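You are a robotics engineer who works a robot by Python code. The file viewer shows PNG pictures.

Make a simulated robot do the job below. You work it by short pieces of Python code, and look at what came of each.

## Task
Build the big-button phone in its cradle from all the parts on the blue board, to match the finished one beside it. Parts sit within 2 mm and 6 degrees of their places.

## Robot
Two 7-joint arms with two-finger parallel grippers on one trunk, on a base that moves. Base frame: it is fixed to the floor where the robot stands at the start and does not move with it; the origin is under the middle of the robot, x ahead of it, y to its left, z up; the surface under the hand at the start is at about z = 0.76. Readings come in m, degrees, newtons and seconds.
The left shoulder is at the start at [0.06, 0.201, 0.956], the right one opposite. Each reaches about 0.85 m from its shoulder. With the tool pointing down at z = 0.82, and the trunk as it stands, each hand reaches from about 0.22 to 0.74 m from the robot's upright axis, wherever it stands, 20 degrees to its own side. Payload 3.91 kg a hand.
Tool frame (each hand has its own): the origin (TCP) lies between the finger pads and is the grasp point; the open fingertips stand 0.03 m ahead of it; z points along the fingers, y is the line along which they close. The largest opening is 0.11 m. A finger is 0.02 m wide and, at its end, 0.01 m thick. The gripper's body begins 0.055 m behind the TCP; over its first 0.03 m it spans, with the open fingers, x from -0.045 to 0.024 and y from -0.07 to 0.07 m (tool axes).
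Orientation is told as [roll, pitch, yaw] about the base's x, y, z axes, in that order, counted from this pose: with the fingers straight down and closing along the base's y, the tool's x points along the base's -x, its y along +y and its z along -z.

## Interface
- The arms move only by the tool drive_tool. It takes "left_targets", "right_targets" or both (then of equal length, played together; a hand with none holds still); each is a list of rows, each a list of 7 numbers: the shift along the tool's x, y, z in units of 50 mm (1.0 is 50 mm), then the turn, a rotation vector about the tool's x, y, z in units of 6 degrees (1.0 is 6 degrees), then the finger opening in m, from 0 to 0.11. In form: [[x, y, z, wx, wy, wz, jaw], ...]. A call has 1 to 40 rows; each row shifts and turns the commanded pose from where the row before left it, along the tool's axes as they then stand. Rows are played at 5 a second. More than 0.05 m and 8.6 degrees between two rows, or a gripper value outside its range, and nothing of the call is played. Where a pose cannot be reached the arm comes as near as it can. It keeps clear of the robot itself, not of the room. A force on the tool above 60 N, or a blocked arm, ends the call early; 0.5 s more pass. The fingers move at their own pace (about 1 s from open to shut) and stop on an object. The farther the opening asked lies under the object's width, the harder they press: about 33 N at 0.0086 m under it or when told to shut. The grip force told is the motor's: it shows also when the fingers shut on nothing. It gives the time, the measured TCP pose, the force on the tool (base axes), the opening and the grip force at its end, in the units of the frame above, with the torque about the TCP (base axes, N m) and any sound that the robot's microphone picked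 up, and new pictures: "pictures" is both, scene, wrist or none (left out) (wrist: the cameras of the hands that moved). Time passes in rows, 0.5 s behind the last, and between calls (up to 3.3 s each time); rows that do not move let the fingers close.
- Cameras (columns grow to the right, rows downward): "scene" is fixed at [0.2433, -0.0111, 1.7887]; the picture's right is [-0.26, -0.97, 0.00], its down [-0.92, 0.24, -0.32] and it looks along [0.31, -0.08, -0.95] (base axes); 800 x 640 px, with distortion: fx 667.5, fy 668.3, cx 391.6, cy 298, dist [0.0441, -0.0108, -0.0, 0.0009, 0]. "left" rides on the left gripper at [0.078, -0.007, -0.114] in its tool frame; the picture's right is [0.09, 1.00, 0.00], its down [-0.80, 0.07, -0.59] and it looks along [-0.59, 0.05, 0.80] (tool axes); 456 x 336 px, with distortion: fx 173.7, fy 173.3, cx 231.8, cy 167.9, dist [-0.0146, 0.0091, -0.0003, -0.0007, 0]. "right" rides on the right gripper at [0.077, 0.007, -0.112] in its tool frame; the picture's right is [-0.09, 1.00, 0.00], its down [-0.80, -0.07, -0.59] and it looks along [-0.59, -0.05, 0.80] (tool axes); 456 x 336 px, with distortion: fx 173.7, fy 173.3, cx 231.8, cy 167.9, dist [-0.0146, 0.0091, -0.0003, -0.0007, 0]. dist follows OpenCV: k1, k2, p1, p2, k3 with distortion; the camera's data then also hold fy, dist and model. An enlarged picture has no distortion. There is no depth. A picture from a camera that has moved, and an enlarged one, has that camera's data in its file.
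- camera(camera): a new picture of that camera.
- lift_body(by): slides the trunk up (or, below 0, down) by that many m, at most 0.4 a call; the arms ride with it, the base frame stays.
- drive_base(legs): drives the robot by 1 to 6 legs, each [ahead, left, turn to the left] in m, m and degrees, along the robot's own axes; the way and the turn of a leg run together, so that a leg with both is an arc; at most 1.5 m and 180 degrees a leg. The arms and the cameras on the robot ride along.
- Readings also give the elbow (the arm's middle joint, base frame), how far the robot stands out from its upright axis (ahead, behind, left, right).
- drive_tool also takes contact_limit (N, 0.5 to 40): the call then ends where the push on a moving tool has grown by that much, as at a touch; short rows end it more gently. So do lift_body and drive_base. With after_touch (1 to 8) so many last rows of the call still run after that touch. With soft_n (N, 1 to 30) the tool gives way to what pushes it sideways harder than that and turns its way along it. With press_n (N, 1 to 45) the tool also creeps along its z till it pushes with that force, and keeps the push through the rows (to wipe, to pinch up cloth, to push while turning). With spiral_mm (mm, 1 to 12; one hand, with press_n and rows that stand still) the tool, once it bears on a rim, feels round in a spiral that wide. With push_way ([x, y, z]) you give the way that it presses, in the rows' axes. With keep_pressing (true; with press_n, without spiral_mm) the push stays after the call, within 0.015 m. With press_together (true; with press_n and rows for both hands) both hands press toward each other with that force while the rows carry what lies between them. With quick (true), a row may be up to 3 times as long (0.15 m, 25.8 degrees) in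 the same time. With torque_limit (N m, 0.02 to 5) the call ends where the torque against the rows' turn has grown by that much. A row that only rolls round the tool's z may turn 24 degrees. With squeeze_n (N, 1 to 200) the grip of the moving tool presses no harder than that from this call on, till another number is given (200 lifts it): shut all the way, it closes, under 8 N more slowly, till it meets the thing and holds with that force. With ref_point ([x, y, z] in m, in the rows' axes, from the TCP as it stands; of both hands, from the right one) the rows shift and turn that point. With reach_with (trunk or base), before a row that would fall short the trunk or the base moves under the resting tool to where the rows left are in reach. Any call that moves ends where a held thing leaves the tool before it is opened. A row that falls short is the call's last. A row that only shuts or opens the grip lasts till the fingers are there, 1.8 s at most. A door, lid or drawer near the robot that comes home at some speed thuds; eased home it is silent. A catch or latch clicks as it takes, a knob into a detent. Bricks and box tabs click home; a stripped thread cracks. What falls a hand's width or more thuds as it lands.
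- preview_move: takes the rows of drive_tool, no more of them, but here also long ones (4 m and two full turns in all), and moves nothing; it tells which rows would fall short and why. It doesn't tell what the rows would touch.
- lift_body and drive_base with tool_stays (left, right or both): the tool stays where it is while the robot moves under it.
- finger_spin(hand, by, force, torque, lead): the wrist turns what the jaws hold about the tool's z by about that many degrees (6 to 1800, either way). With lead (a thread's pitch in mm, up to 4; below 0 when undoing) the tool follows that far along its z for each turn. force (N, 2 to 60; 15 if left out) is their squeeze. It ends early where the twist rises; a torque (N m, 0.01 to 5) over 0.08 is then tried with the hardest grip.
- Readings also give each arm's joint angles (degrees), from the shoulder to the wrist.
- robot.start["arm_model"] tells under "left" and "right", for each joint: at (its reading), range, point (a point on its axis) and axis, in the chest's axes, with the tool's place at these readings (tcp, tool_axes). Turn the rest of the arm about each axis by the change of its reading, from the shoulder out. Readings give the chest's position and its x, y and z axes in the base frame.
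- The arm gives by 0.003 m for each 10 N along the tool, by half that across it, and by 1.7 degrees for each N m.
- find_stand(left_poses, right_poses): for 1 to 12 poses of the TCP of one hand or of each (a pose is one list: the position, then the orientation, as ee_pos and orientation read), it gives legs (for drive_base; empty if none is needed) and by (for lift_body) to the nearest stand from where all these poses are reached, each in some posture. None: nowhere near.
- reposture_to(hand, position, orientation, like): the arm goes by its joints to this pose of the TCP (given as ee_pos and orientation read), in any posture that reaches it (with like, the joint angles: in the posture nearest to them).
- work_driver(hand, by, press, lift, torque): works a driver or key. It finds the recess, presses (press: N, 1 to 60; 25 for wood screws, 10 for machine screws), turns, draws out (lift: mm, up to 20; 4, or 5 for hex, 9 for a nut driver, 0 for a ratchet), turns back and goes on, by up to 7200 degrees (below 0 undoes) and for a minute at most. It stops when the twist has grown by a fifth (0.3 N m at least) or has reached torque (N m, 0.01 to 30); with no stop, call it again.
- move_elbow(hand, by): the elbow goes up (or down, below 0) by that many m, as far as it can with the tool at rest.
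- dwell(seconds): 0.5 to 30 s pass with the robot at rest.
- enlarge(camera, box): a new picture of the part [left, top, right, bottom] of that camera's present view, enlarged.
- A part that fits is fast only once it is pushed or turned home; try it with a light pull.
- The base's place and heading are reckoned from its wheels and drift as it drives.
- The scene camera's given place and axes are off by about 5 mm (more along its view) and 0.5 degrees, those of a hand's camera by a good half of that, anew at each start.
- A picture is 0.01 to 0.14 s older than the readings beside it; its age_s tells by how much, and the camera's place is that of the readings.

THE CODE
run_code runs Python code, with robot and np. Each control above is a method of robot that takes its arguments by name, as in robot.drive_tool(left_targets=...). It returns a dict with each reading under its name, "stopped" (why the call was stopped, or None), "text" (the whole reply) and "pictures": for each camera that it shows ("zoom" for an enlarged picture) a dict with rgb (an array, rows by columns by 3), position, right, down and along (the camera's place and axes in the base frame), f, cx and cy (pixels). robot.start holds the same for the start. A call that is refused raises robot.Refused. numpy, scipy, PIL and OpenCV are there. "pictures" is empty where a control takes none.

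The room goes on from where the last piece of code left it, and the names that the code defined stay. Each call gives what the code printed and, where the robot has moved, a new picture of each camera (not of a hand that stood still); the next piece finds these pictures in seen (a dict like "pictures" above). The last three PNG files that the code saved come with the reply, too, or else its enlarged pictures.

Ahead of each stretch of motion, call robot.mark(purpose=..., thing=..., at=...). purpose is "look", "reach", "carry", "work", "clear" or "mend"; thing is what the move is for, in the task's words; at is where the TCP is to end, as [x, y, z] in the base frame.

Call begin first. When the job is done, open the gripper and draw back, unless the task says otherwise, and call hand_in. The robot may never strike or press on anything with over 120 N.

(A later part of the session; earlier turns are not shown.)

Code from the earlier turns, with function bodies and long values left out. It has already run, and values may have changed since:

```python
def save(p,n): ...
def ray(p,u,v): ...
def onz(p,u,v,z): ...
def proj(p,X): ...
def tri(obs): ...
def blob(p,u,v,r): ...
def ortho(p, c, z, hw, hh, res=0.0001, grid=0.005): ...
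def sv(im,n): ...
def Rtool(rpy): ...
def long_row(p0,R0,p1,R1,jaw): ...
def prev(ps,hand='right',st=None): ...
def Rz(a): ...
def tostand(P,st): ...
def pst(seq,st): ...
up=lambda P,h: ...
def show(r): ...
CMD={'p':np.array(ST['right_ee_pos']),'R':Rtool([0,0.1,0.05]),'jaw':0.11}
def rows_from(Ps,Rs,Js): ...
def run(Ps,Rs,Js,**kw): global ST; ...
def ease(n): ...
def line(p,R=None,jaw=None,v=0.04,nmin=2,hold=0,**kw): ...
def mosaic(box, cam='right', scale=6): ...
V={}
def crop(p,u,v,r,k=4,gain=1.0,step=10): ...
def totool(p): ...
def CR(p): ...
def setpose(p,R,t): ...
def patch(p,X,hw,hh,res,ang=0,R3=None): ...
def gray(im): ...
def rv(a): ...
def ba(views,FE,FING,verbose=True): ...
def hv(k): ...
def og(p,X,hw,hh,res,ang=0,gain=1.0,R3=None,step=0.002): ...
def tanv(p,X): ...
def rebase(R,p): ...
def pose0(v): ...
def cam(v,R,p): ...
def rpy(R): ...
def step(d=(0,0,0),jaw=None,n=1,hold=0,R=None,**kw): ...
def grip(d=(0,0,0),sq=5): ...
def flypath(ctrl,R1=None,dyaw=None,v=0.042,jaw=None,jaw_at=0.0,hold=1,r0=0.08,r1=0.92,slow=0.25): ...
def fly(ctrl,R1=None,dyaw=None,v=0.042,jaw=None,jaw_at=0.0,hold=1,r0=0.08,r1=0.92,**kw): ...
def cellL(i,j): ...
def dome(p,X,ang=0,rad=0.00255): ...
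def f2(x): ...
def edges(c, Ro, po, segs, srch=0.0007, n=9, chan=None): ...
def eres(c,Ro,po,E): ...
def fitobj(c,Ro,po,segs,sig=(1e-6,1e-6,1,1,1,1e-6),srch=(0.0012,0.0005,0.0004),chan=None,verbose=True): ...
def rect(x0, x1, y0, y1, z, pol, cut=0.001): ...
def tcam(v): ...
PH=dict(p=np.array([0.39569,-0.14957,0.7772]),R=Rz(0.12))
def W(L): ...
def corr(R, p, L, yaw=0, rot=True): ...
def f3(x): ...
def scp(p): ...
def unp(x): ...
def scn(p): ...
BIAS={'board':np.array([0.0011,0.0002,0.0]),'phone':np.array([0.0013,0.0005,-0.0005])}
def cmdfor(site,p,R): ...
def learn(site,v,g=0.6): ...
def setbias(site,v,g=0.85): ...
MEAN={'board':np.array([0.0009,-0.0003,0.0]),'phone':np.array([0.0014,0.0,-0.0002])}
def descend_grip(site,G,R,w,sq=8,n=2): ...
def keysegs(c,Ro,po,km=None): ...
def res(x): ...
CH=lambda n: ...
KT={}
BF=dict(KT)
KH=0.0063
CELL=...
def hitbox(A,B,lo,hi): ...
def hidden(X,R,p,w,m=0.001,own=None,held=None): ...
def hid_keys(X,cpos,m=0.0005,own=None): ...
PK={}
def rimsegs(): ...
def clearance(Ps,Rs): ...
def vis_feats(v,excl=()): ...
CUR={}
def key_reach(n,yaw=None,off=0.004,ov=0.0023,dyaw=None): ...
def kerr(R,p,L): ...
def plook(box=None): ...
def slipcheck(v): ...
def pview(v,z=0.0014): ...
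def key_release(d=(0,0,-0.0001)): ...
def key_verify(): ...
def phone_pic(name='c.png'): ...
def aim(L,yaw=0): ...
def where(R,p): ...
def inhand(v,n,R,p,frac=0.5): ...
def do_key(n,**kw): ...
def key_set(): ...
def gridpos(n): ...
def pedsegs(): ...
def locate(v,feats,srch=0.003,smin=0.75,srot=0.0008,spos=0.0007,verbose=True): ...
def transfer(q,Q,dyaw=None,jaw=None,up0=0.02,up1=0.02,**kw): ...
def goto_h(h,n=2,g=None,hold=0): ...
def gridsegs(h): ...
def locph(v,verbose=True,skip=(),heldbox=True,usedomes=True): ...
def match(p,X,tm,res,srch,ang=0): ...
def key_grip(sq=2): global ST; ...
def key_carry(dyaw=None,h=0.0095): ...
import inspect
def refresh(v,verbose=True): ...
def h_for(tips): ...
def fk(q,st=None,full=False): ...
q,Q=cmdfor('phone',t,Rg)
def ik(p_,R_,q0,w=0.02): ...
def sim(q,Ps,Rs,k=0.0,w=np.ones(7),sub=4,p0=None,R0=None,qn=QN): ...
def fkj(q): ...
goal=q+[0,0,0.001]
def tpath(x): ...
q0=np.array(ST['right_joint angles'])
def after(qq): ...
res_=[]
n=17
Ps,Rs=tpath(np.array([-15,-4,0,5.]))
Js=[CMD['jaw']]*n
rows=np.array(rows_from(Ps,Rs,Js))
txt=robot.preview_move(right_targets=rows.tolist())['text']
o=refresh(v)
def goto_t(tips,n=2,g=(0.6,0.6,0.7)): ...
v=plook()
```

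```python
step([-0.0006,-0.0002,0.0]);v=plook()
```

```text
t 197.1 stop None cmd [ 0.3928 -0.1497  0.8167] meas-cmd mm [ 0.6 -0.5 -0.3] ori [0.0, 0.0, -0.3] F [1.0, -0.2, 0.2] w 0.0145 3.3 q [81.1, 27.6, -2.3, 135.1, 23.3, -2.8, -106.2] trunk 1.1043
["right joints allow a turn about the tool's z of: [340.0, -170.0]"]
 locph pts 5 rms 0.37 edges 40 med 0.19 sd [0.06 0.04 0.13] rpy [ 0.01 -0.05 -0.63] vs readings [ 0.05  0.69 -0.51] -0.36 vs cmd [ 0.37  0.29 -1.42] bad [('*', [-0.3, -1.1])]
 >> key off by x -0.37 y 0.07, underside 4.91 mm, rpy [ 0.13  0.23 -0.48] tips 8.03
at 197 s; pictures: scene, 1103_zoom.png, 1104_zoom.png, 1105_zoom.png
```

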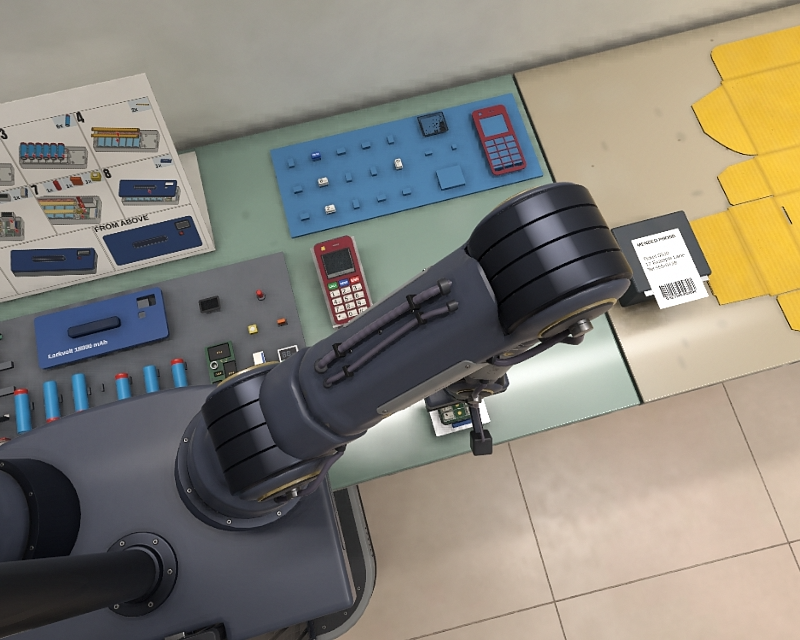

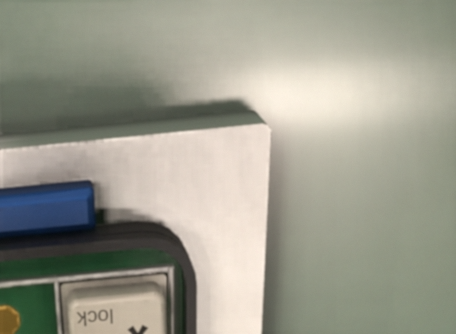

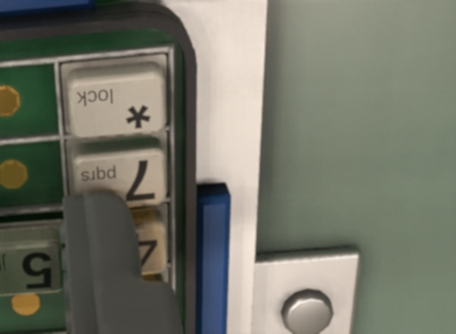

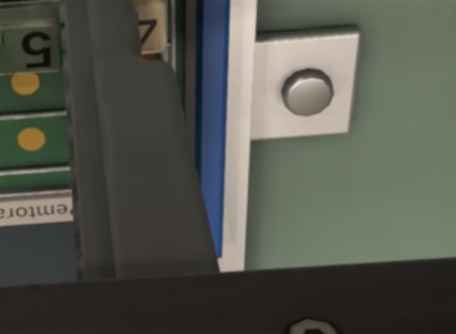

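```python
sv(key_release((0.00015,0,-0.0003)),'a.png')
```

```text
t 198.8 stop None cmd [ 0.393  -0.1497  0.8164] meas-cmd mm [-1.  -1.  -1.1] ori [-0.2, -0.3, -0.2] F [0.3, 0.7, 0.2] w 0.0176 0.1 q [82.1, 27.6, -1.6, 135.2, 22.8, -3.2, -106.2] trunk 1.1043
["right joints allow a turn about the tool's z of: [340.0, -170.0]"]
 locph pts 6 rms 0.34 edges 45 med 0.31 sd [0.05 0.03 0.11] rpy [-0.16 -0.28 -0.62] vs readings [-0.51  1.02 -0.37] -0.44 vs cmd [-0.79  0.18 -1.2 ] bad [('*', [0.1, -1.0])]
 == 5 seated? legend off by [ 0.42 -1.22  0.  ] score 0.92
at 199 s; pictures: scene, right, a.png
```

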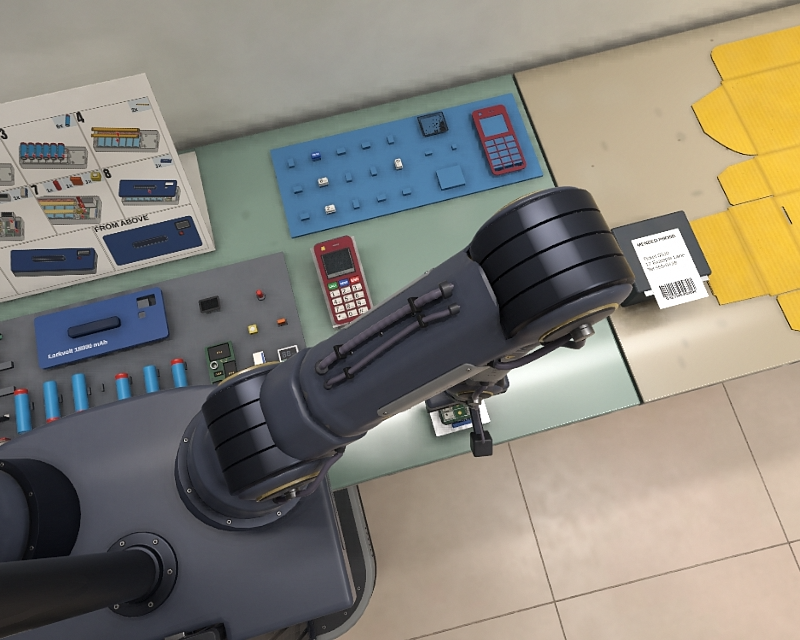

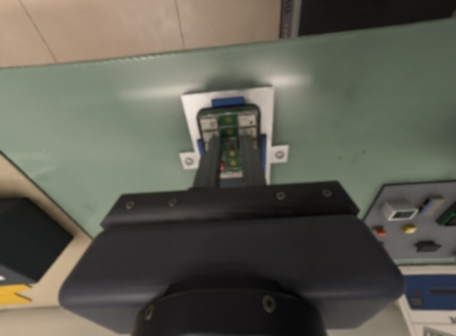

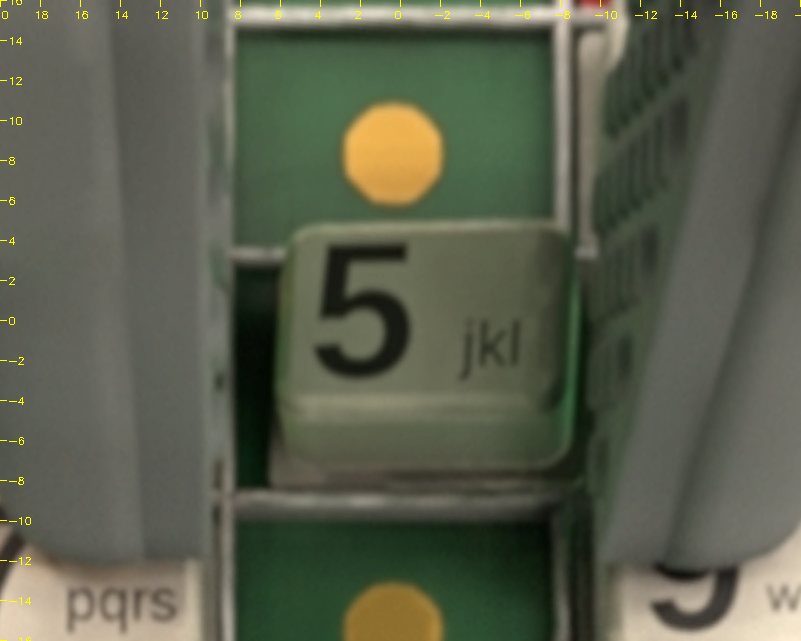

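```python
PK.pop('5')
robot.mark(purpose='mend',thing='the 5 key',at=(CMD['p']+BIAS['phone']).tolist())
step((0.0004,0.0,-0.0003),jaw=0.012,n=1)
sv(key_verify(),'a.png');R,p=V['rel']['T'];print('tips',(p[2]-0.03-PH['p'][2])*1000,PH['R'].T@(p-PH['p'])*1000)
```

```text
t 199.3 stop None cmd [ 0.3934 -0.1497  0.8161] meas-cmd mm [-1.3 -0.9 -0.9] ori [-0.1, -0.2, -0.1] F [0.6, 0.2, -0.9] w 0.0117 0.1 q [81.8, 27.6, -1.9, 135.2, 22.8, -3.1, -106.2] trunk 1.1043
["right joints allow a turn about the tool's z of: [340.0, -170.0]"]
 locph pts 6 rms 0.34 edges 36 med 0.19 sd [0.06 0.03 0.11] rpy [-0.08 -0.2  -0.54] vs readings [-0.44  1.03 -0.23] -0.43 vs cmd [-1.05  0.36 -0.82] bad [('*', [-0.0, -1.0])]
 == 5 seated? legend off by [ 0.16 -0.22  0.  ] score 0.93
tips 8.03003803904323 [-2.9732  0.1984 38.03  ]
at 199 s; pictures: scene, right, a.png
```

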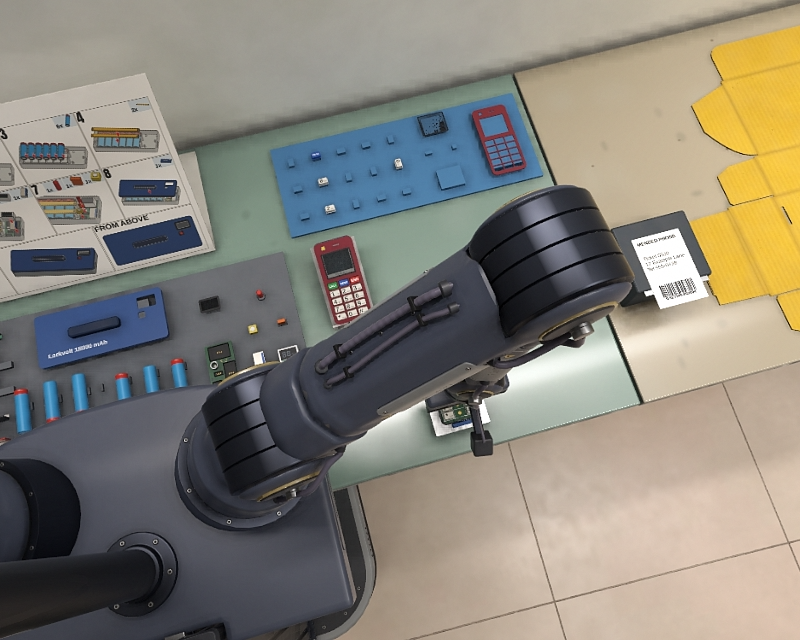

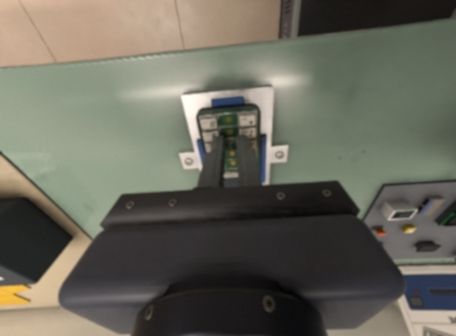

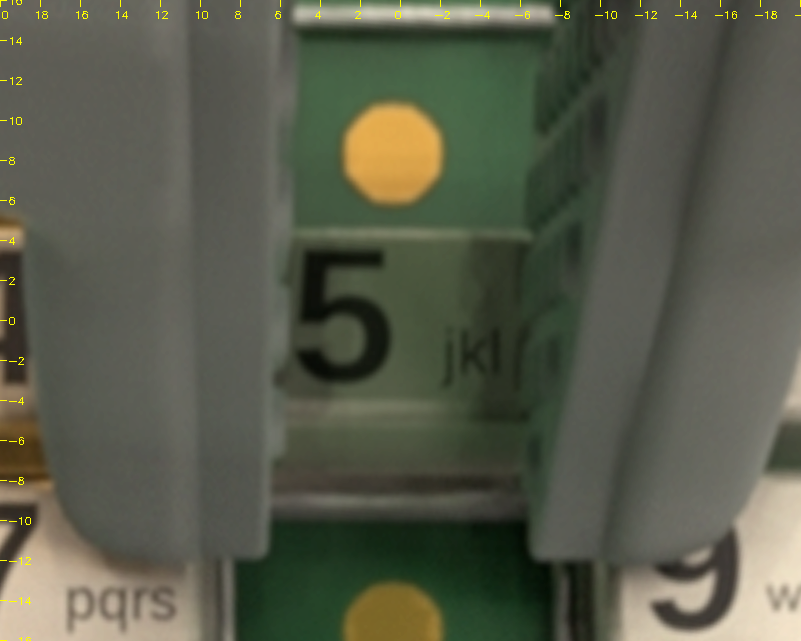

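```python
src=inspect.getsource(transfer).replace("    print(' path %.2f","    S=sim(ST['right_joint angles'],Ps,Rs,sub=3);print(' joints to come',S[-1].round(0))\n    if (S[-1,5]<-15) or (S<LIM[:,0]+3).any() or (S>LIM[:,1]-3).any(): print('NOT MOVED: posture');return None\n    print(' path %.2f")
exec(src)
if key_reach('MENU',off=0.001,ov=0.0024):
    phone_pic();v=V['hov'];sv(og(cam(v,*v['T']),KT['MENU']['X'],0.02,0.016,0.00005,gain=1.5),'a.png')
```

```text
joints to come [ -8.  68. -46.  75.  33.  45. -35.]
 path 0.52 m rows 16 clear 0.027 wall 0.036
t 203.0 stop None cmd [ 0.8524 -0.0434  0.8131] meas-cmd mm [-0.8  2.5 -0.2] ori [-0.1, -0.1, -0.1] F [0.0, -0.3, -0.3] w 0.0205 0.1 q [-6.6, 65.6, -41.6, 76.6, 26.4, 42.7, -31.2] trunk 1.1044
["right joints allow a turn about the tool's z of: [220.0, -190.0]"]
 locate pts 2 rms 0.38 edges 61 med 0.25 sd [0.04 0.04 0.08] p [852.02 -41.55 811.93] rpy [-0.1  -0.1  -0.09] vs readings [-0.37 -0.08 -0.39] vs cmd [-0.35  1.86 -1.19]
at 203 s; pictures: scene, right, c.png, a.png
```

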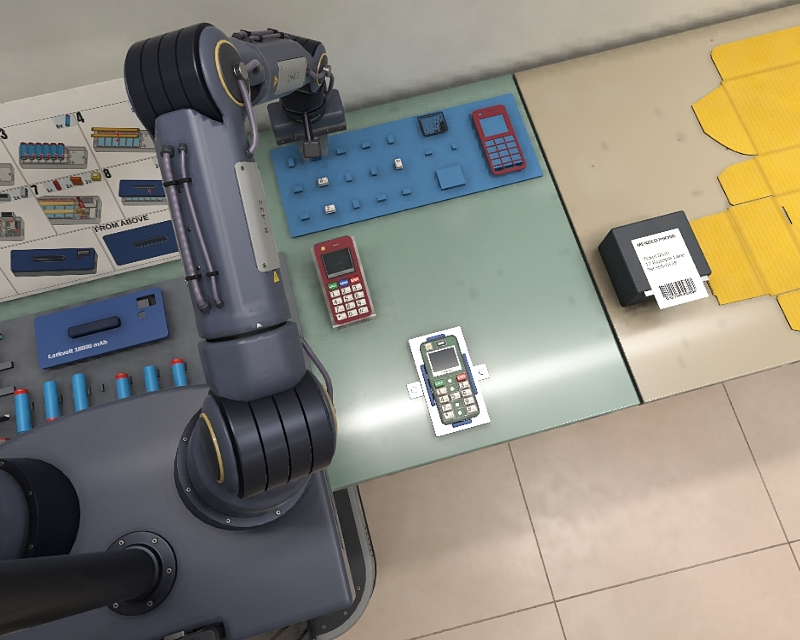

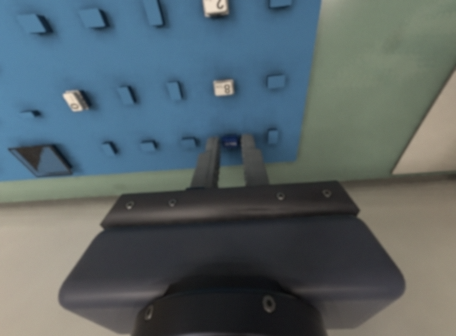

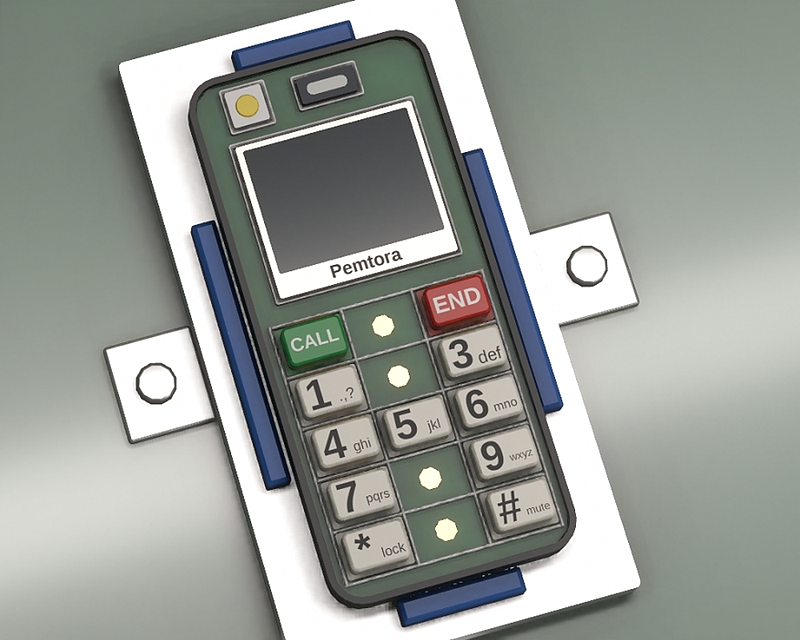

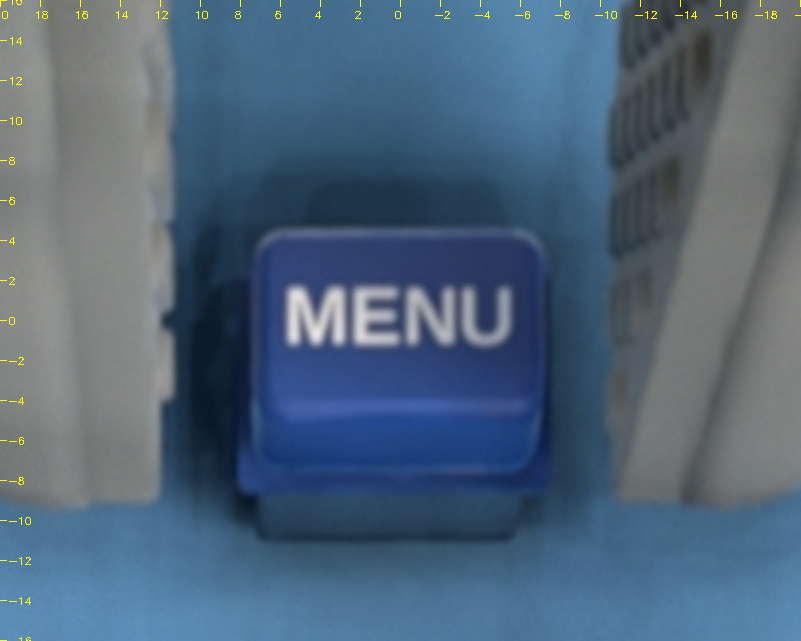

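```python
sv(key_grip(),'b.png');BF.pop('MENU');print(CUR['ok'])
MEAN['phone']=np.array([0.0002,0.0003,-0.0011])
if CUR['ok']:
    print(key_carry(h=h_for(0.012)));sv(pview(V['ph']),'a.png')
```

```text
t 204.0 stop None cmd [ 0.8528 -0.0442  0.8062] meas-cmd mm [-1.   1.  -2.7] ori [-0.1, 0.1, 0.4] F [-0.1, 0.7, 0.5] w 0.0142 9.4 q [-5.9, 66.5, -41.1, 76.1, 26.4, 42.3, -31.6] trunk 1.1044
["right joints allow a turn about the tool's z of: [220.0, -190.0]"]
 width 0.014 grip 4.0 t 205.0
 locate pts 1 rms 0.28 edges 65 med 0.22 sd [0.04 0.03 0.07] p [851.7  -41.52 804.52] rpy [-0.06  0.14  0.43] vs readings [-0.18  0.92  1.16] vs cmd [-1.06  2.64 -1.68]
 key match 0.94 moved [0.7  0.99 0.  ] lift guess 0.35 in tool [-2.43 -0.08 26.54]
True
 joints to come [ 69.  27. -10. 134.  19.  -1. -96.]
 path 0.49 m rows 16 clear 0.028 wall 0.036
t 208.6 stop None cmd [ 0.4177 -0.1499  0.8203] meas-cmd mm [ 0.2 -0.  -0.2] ori [0.2, 0.0, -0.1] F [-0.1, -0.5, -0.4] w 0.014 4.4 q [69.8, 27.5, -8.8, 134.5, 15.9, -1.3, -92.7] trunk 1.1045
["right joints allow a turn about the tool's z of: [340.0, -180.0]"]
 locph pts 10 rms 0.85 edges 46 med 0.24 sd [0.04 0.05 0.11] rpy [ 0.18  0.06 -0.41] vs readings [-0.11  1.33 -0.83] -0.42 vs cmd [ 0.06  0.87 -1.73] bad [('6', [1.8, -1.4]), ('9', [-0.4, -2.5]), ('7', [0.5, -1.4])]
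 >> key off by x -0.10 y 0.67, underside 8.54 mm, rpy [ 0.23 -0.08 -0.26] tips 11.38
 slip [0.05 0.   0.  ] 0.92
True
at 209 s; pictures: scene, right, b.png, a.png
```

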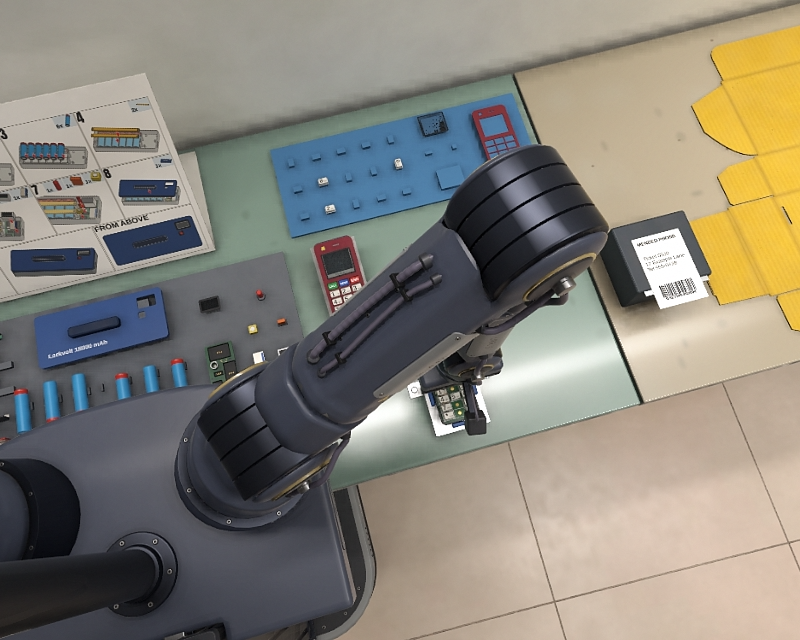

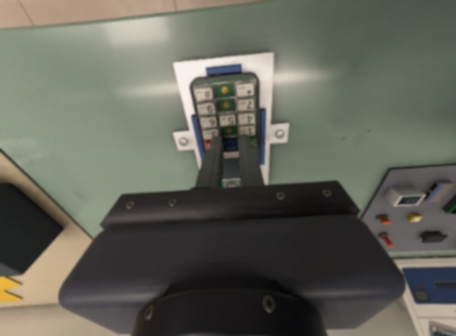

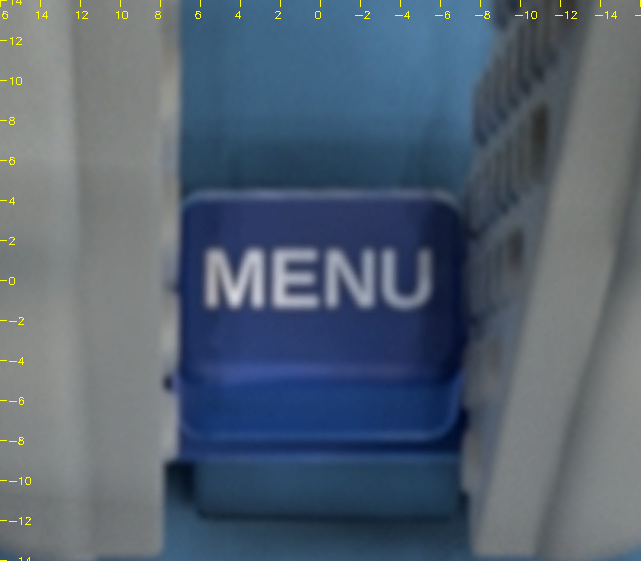

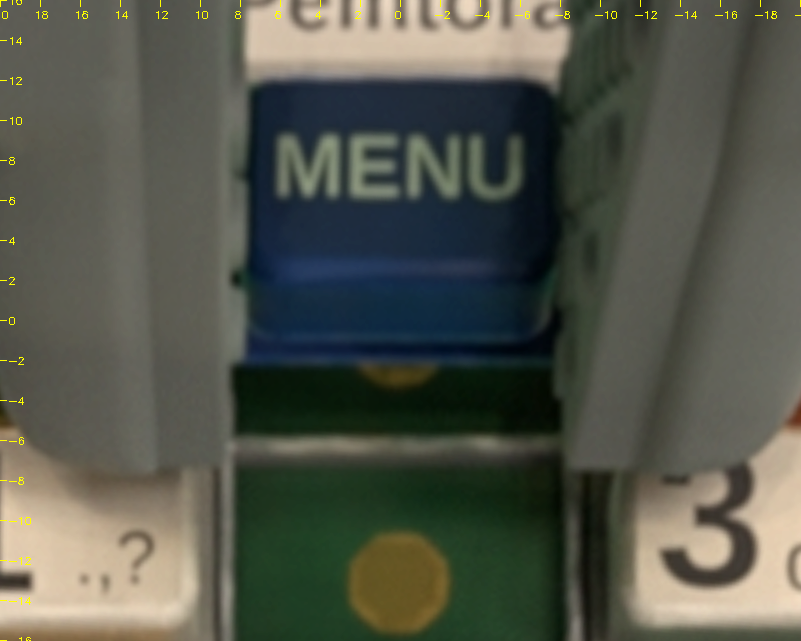

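```python
o=refresh(V['ph'])
for n_,L in o.items(): PK[n_]['L']=L
plook()
def goto_t(tips,n=2,g=(0.5,0.6,0.7),dy=0.0003):
    e=V['ph']['T'][1]-V['ph']['cmdp'];BIAS['phone']=MEAN['phone']+np.array(g)*(e-MEAN['phone'])
    t,Rg=aim(cellL(*CELL[CUR['n']])+[0,dy,KH+h_for(tips)]);q,Q=cmdfor('phone',t,Rg)
    return step(q-CMD['p'],R=Q,n=n)
goto_t(0.0079);v=plook();slipcheck(v);sv(pview(v),'a.png')
```

```text
locph pts 3 rms 0.13 edges 46 med 0.25 sd [0.05 0.05 0.11] rpy [ 0.18  0.07 -0.41] vs readings [-0.1   1.32 -0.83] -0.42 vs cmd [ 0.07  0.86 -1.73] bad []
{'4': [0.13, -0.16], '6': [0.3, -0.27], '9': [0.28, -0.21], '#': [0.3, -0.27], '7': [0.04, -0.17], '*': [0.19, -0.09], '5': [0.12, -0.23]}
 locph pts 10 rms 0.08 edges 46 med 0.24 sd [0.04 0.05 0.11] rpy [ 0.18  0.07 -0.41] vs readings [-0.1   1.32 -0.81] -0.42 vs cmd [ 0.07  0.86 -1.71] bad []
 >> key off by x -0.10 y 0.66, underside 8.55 mm, rpy [ 0.24 -0.07 -0.26] tips 11.39
t 209.4 stop None cmd [ 0.4178 -0.1499  0.8166] meas-cmd mm [ 0.1 -0.6 -1.6] ori [0.1, 0.0, -0.1] F [0.0, -0.4, -0.2] w 0.014 4.0 q [70.5, 28.3, -8.1, 134.3, 15.7, -2.0, -92.7] trunk 1.1045
["right joints allow a turn about the tool's z of: [340.0, -180.0]"]
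 locph pts 10 rms 0.08 edges 44 med 0.19 sd [0.04 0.04 0.1 ] rpy [ 0.08  0.03 -0.47] vs readings [-0.48  0.99 -0.48] -0.39 vs cmd [-0.29  0.66 -1.88] bad []
 >> key off by x -0.38 y 0.37, underside 4.72 mm, rpy [ 0.14 -0.11 -0.32] tips 7.56
 slip [ 0.05 -0.    0.  ] 0.93
at 209 s; pictures: scene, right, a.png
```

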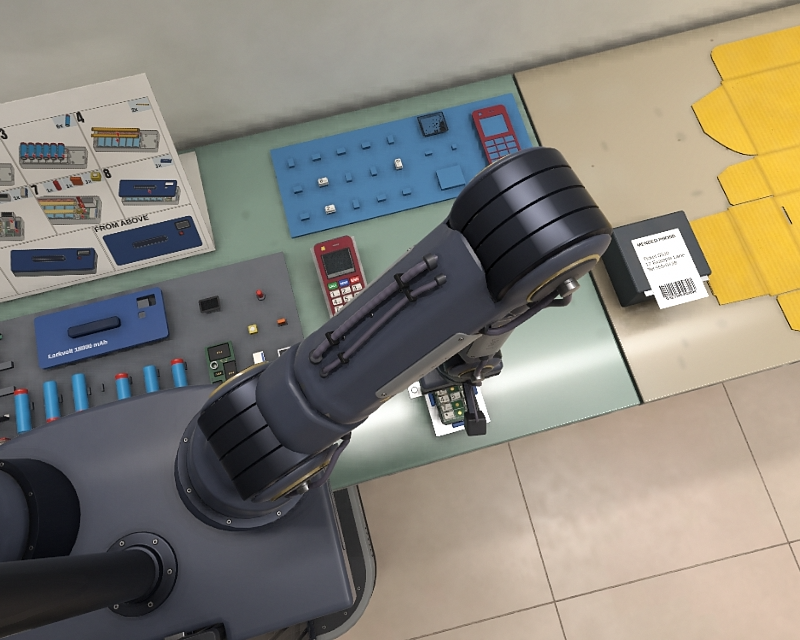

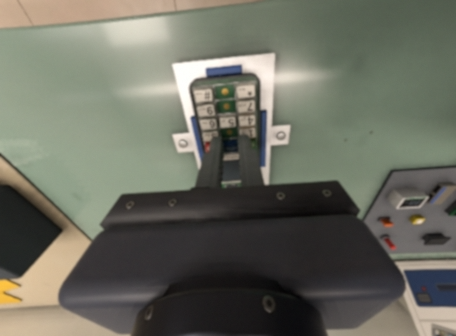

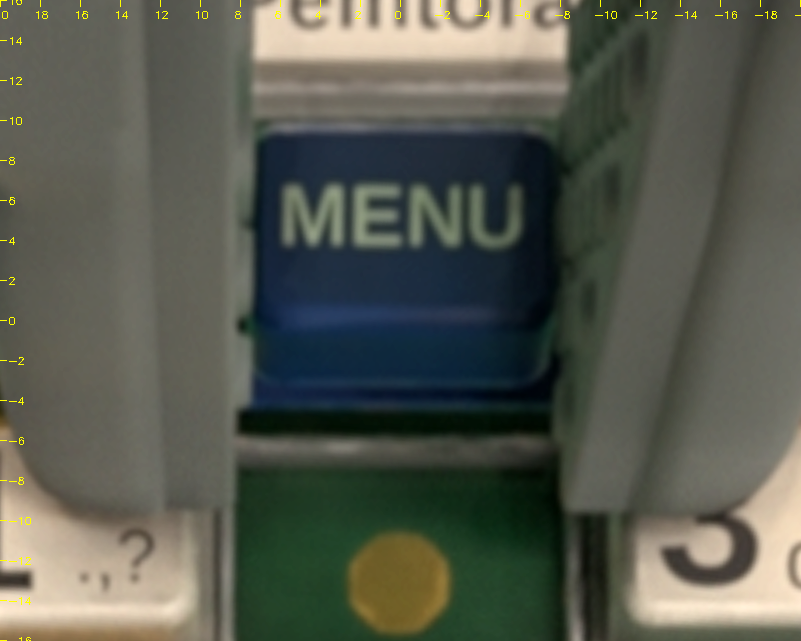

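```python
sv(key_release((0.0004,0,0.0)),'a.png');R,p=V['rel']['T'];print('tips',(p[2]-0.03-PH['p'][2])*1000,PH['R'].T@(p-PH['p'])*1000)
```

```text
t 210.2 stop None cmd [ 0.4182 -0.1499  0.8166] meas-cmd mm [-0.3  0.1 -0.4] ori [0.2, 0.1, -0.1] F [0.1, -0.5, 0.9] w 0.0184 0.0 q [69.9, 28.2, -8.5, 134.2, 15.8, -1.8, -92.5] trunk 1.1045
["right joints allow a turn about the tool's z of: [340.0, -180.0]"]
 locph pts 10 rms 0.08 edges 48 med 0.18 sd [0.04 0.04 0.1 ] rpy [ 0.13  0.11 -0.45] vs readings [ 0.27  0.85 -0.63] -0.41 vs cmd [-0.01  0.54 -1.28] bad []
 == MENU seated? legend off by [-0.16 -0.17  0.  ] score 0.93
tips 8.154572135171122 [22.8857  0.2792 38.1546]
at 210 s; pictures: scene, right, a.png
```

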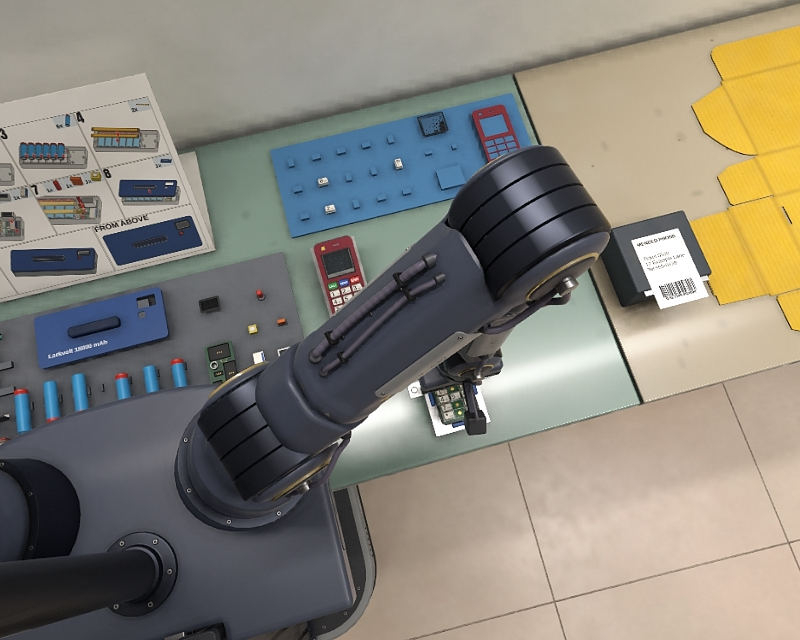

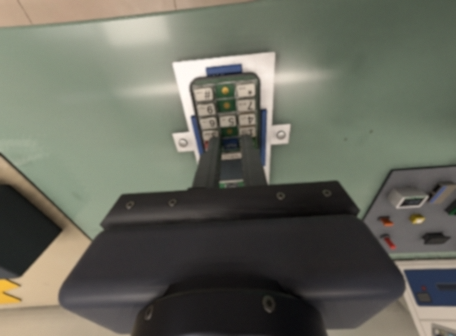

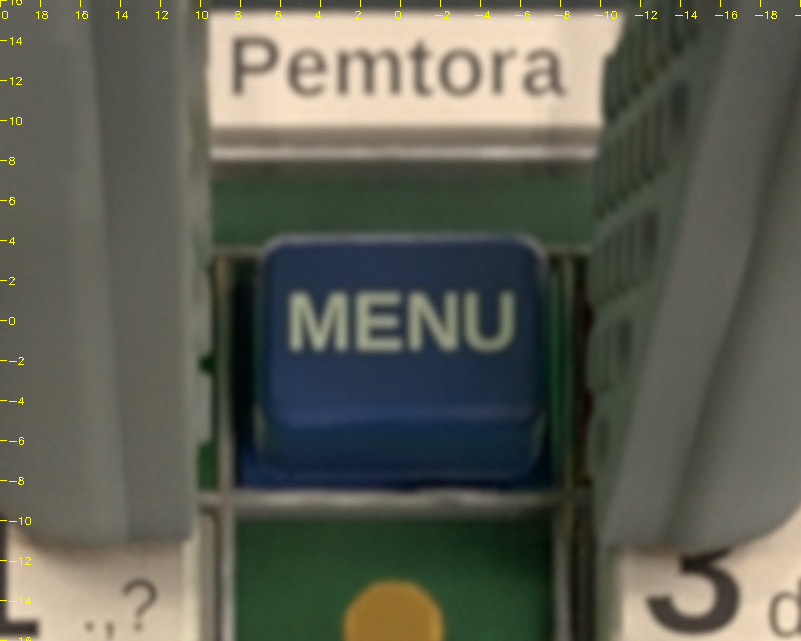

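```python
MEAN['board']=np.array([-0.0003,0.0015,-0.001]);MEAN['phone']=np.array([0.0,0.0005,-0.0014])
def fetch(n,dyaw=None,dyaw2=None,**kw):
    if not key_reach(n,off=0.001,ov=0.0025,dyaw=dyaw,**kw): return False
    phone_pic();sv(key_grip(),'b.png');BF.pop(n)
    if not CUR['ok']: print('GRIP NOT OK');return False
    ok=key_carry(dyaw=dyaw2,h=h_for(0.012));sv(pview(V['ph']),'a.png');return ok
print(fetch('2'))
```

```text
joints to come [ -7.  56. -39. 100.  26.  28. -39.]
 path 0.41 m rows 13 clear 0.026 wall 0.139
t 213.6 stop None cmd [ 0.7489 -0.0442  0.8136] meas-cmd mm [ 0.   1.9 -0.1] ori [-0.1, 0.1, 0.3] F [0.0, 0.7, 0.5] w 0.0232 0.1 q [-6.9, 55.2, -38.9, 101.0, 26.7, 27.0, -39.9] trunk 1.1047
["right joints allow a turn about the tool's z of: [240.0, -200.0]"]
 locate pts 1 rms 0.60 edges 27 med 0.25 sd [0.09 0.05 0.12] p [748.58 -41.68 812.99] rpy [-0.03  0.08  0.35] vs readings [-0.77  0.03  0.03] vs cmd [-0.31  2.49 -0.63]
t 214.5 stop None cmd [ 0.7489 -0.0449  0.8059] meas-cmd mm [ 0.1  1.9 -0.9] ori [-0.2, -0.1, 0.2] F [0.2, -0.5, 2.6] w 0.0143 8.9 q [-5.7, 56.1, -37.9, 100.8, 27.0, 25.7, -40.4] trunk 1.1048
["right joints allow a turn about the tool's z of: [240.0, -200.0]"]
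 width 0.0143 grip 4.5 t 215.5
 locate pts 0 rms 0.00 edges 35 med 0.28 sd [0.08 0.06 0.1 ] p [748.6  -42.92 804.7 ] rpy [-0.1  -0.09  0.36] vs readings [-0.22 -0.02 -0.78] vs cmd [-0.29  1.94 -1.17]
 key match 0.95 moved [ 0.11 -0.34  0.  ] lift guess 0.05 in tool [-1.02 -0.04 27.02]
 joints to come [ 73.  27.  -7. 135.  18.  -2. -97.]
 path 0.42 m rows 14 clear 0.026 wall 0.139
t 218.5 stop None cmd [ 0.4067 -0.15    0.8206] meas-cmd mm [ 0.1 -1.1 -2. ] ori [0.2, 0.2, -0.1] F [0.2, -0.6, -0.2] w 0.0143 4.4 q [73.5, 27.3, -7.2, 134.7, 16.1, -1.5, -95.4] trunk 1.1042
["right joints allow a turn about the tool's z of: [340.0, -180.0]"]
 locph pts 7 rms 0.10 edges 41 med 0.22 sd [0.05 0.06 0.14] rpy [ 0.21  0.21 -0.38] vs readings [-0.18  1.18 -0.18] -0.35 vs cmd [ 0.35  0.52 -2.36] bad []
 >> key off by x 0.21 y 0.16, underside 7.71 mm, rpy [ 0.31  0.3  -0.23] tips 11.03
 slip [0.   0.01 0.  ] 0.95
True
at 219 s; pictures: scene, right, c.png, b.png, a.png
```

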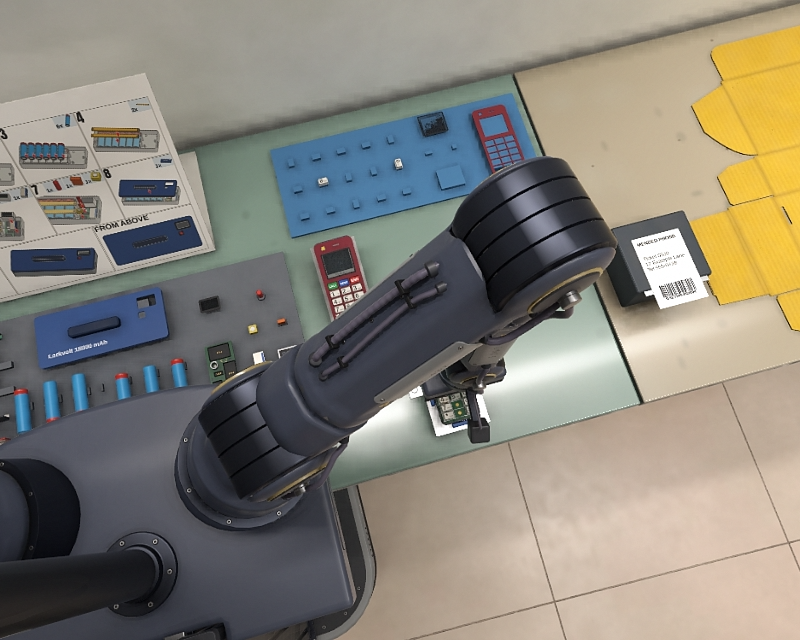

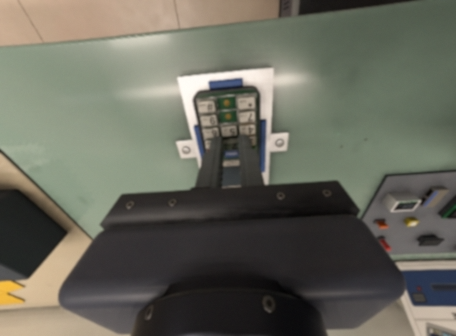

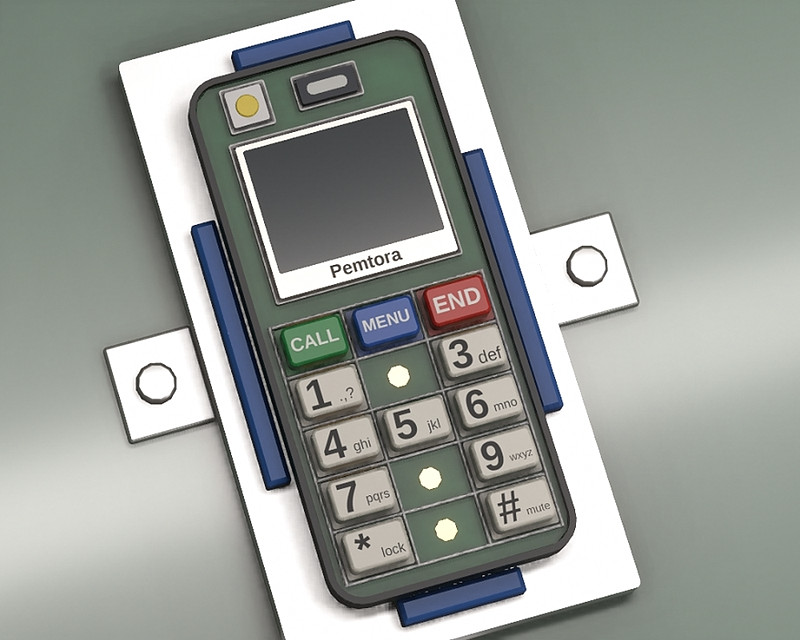

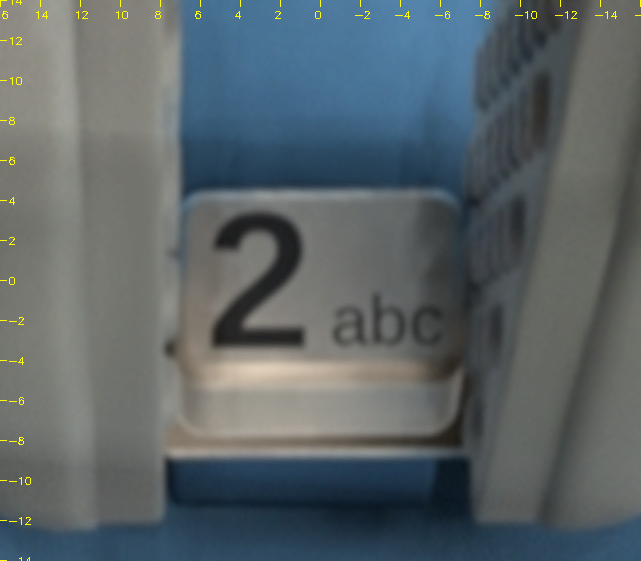

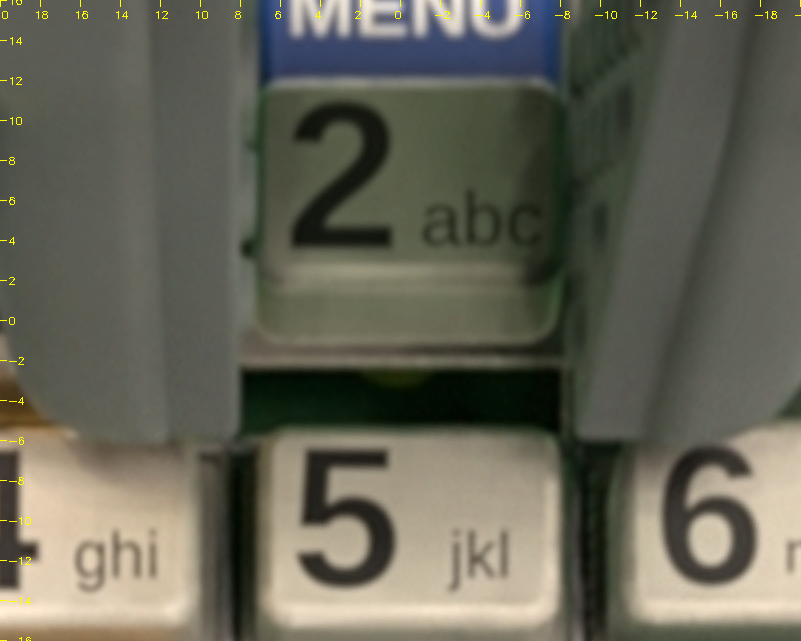

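```python
def key_drop():
    goto_t(0.0079);v=plook()
    for k in range(2):
        d=CUR['d'][:2]-[0,0.3];tips=(CUR['p'][2]-0.03-PH['p'][2])*1000
        if np.abs(d).max()<0.55 and tips<8.6: break
        step([-d[0]*0.0006,-d[1]*0.0006,(7.9-tips)*0.0006]);v=plook()
    d=CUR['d'][:2]-[0,0.3];tips=(CUR['p'][2]-0.03-PH['p'][2])*1000;sl=slipcheck(v);im=pview(v)
    if np.abs(d).max()<0.55 and tips<8.6 and sl is not None and np.abs(sl).max()<0.0003:
        im=np.hstack([im,key_release((-d[0]*0.0006,-d[1]*0.0006,min(0,(7.8-tips)*0.0006)))])
        R,p=V['rel']['T'];print('tips',(p[2]-0.03-PH['p'][2])*1000,PH['R'].T@(p-PH['p'])*1000)
    else: print('NOT RELEASED')
    sv(im,'a.png')
key_drop()
```

```text
t 219.5 stop None cmd [ 0.4066 -0.1497  0.8172] meas-cmd mm [ 0.  -0.2 -1.6] ori [0.0, -0.3, -0.3] F [0.1, 0.0, 0.4] w 0.0143 4.3 q [75.6, 27.9, -5.3, 134.8, 15.5, -2.5, -95.4] trunk 1.1042
["right joints allow a turn about the tool's z of: [340.0, -180.0]"]
 locph pts 6 rms 0.10 edges 41 med 0.20 sd [0.05 0.06 0.14] rpy [ 0.05 -0.29 -0.51] vs readings [-0.82  0.52  0.06] -0.33 vs cmd [-0.18  0.65 -1.8 ] bad []
 >> key off by x -0.26 y 0.51, underside 4.85 mm, rpy [ 0.15 -0.2  -0.36] tips 8.17
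 slip [ 0.01  0.   -0.  ] 0.95
t 220.9 stop None cmd [ 0.4067 -0.1498  0.8169] meas-cmd mm [-0.2 -0.4 -1.4] ori [0.2, -0.1, -0.1] F [0.1, 0.3, 0.6] w 0.0205 0.1 q [75.2, 28.0, -5.8, 134.6, 15.6, -2.1, -95.4] trunk 1.1042
["right joints allow a turn about the tool's z of: [340.0, -180.0]"]
 locph pts 8 rms 0.11 edges 47 med 0.21 sd [0.05 0.04 0.13] rpy [ 0.25 -0.06 -0.54] vs readings [-0.43  0.23 -0.48] -0.45 vs cmd [-0.57  0.36 -1.78] bad []
 == 2 seated? legend off by [ 0.31 -0.08  0.  ] score 0.94
tips 7.967129128326866 [10.8483  0.1228 37.9671]
at 221 s; pictures: scene, right, a.png
```

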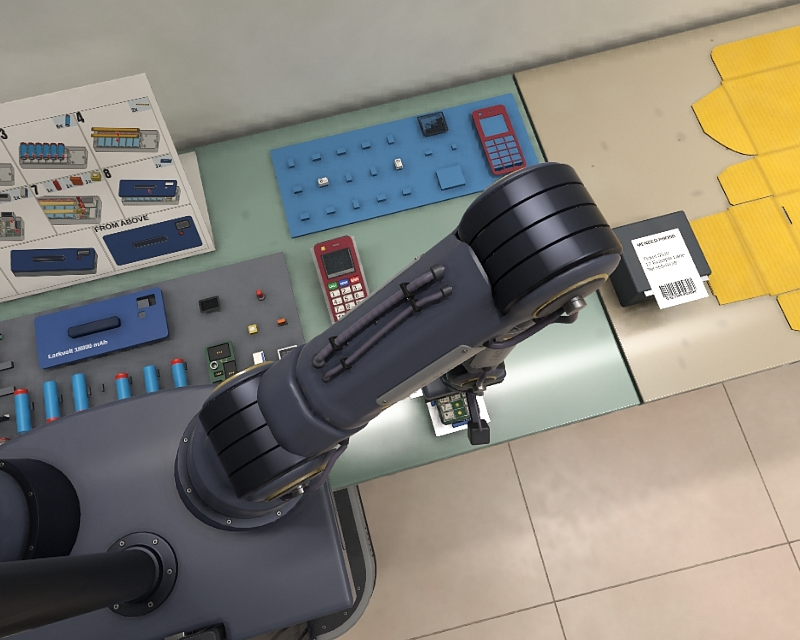

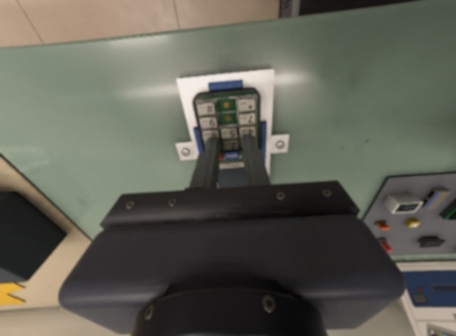

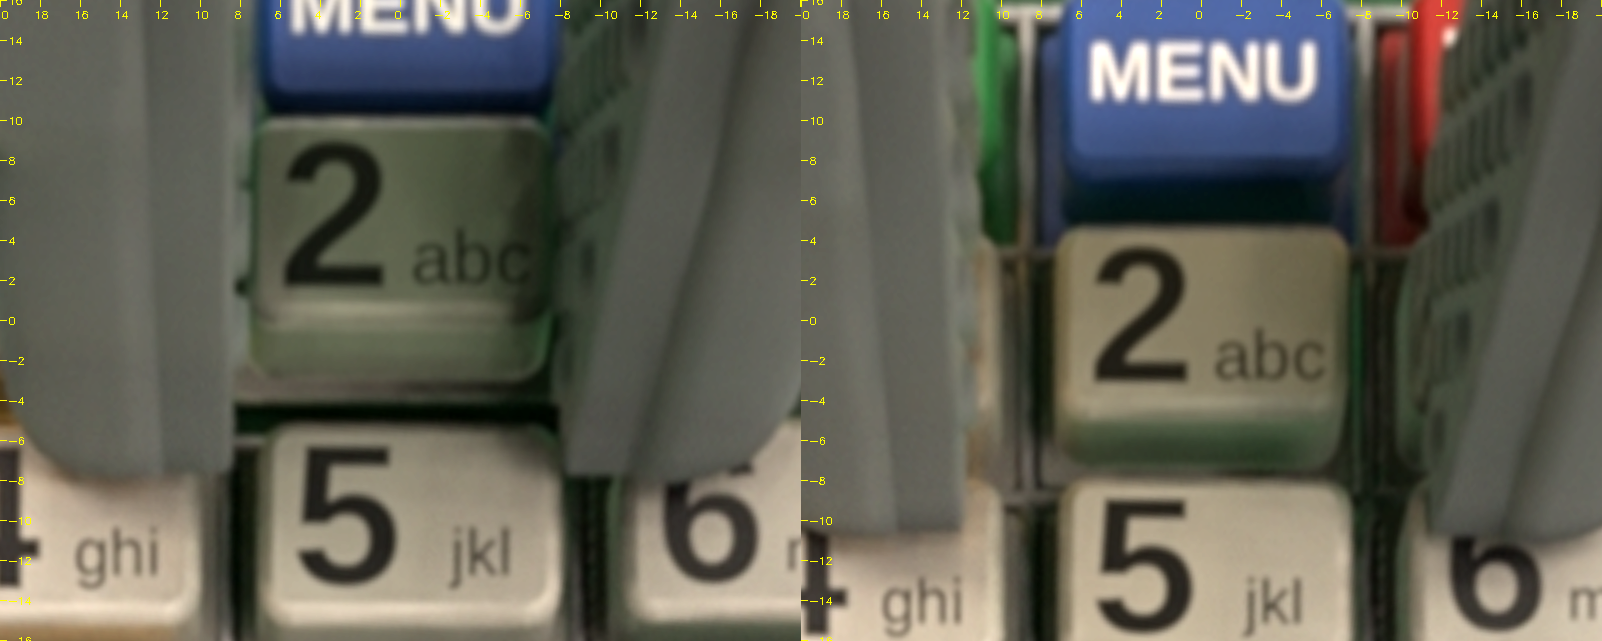

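```python
MEAN['board']=np.array([-0.0003,0.002,-0.001]);MEAN['phone']=np.array([-0.0002,0.0004,-0.0018])
print(fetch('8'))
```

```text
joints to come [ -7.  61. -40.  89.  26.  35. -36.]
 path 0.47 m rows 15 clear 0.022 wall 0.087
t 224.4 stop None cmd [ 0.8014 -0.0452  0.8136] meas-cmd mm [-0.7 -0.9 -2. ] ori [0.2, 0.2, 0.2] F [-0.4, -0.2, 0.5] w 0.0203 0.1 q [-5.5, 59.6, -38.2, 88.9, 23.5, 34.5, -34.1] trunk 1.105
["right joints allow a turn about the tool's z of: [230.0, -190.0]"]
 locate pts 1 rms 0.53 edges 83 med 0.28 sd [0.05 0.04 0.07] p [800.85 -44.9  811.45] rpy [0.21 0.08 0.36] vs readings [-0.79  0.41 -0.16] vs cmd [-0.52  0.31 -2.17]
t 226.2 stop None cmd [ 0.8015 -0.044   0.8069] meas-cmd mm [-0.3  1.9 -0. ] ori [0.3, -0.2, 0.3] F [0.3, -0.7, 0.3] w 0.0141 5.8 q [-5.2, 60.1, -37.7, 89.2, 23.8, 33.4, -34.1] trunk 1.105
["right joints allow a turn about the tool's z of: [230.0, -200.0]"]
 width 0.014 grip 1.9 t 227.2
 locate pts 0 rms 0.00 edges 78 med 0.24 sd [0.04 0.04 0.07] p [800.69 -43.06 805.47] rpy [ 0.18 -0.01  0.34] vs readings [-0.32  0.57 -1.02] vs cmd [-0.82  0.98 -1.47]
 key match 0.95 moved [1.13 0.18 0.  ] lift guess 0.57 in tool [-2.17 -0.05 27.29]
 joints to come [  83.   26.   -3.  135.   18.   -1. -104.]
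 path 0.49 m rows 16 clear 0.042 wall 0.087
t 230.8 stop None cmd [ 0.3808 -0.15    0.821 ] meas-cmd mm [-2.6  0.7 -2.2] ori [0.2, -0.2, -0.2] F [0.5, 1.2, -0.3] w 0.0141 2.7 q [85.3, 26.9, -1.1, 135.5, 14.6, -2.3, -100.8] trunk 1.1054
["right joints allow a turn about the tool's z of: [340.0, -170.0]"]
 locph pts 3 rms 0.17 edges 23 med 0.16 sd [0.09 0.04 0.18] rpy [ 0.24 -0.19 -0.48] vs readings [0.44 1.14 0.4 ] -0.37 vs cmd [-1.18  1.57 -2.37] bad []
 >> key off by x -0.90 y 1.18, underside 7.85 mm, rpy [ 0.05 -0.17 -0.33] tips 11.43
 slip [ 0.03  0.   -0.  ] 0.95
True
at 231 s; pictures: scene, right, c.png, b.png, a.png
```

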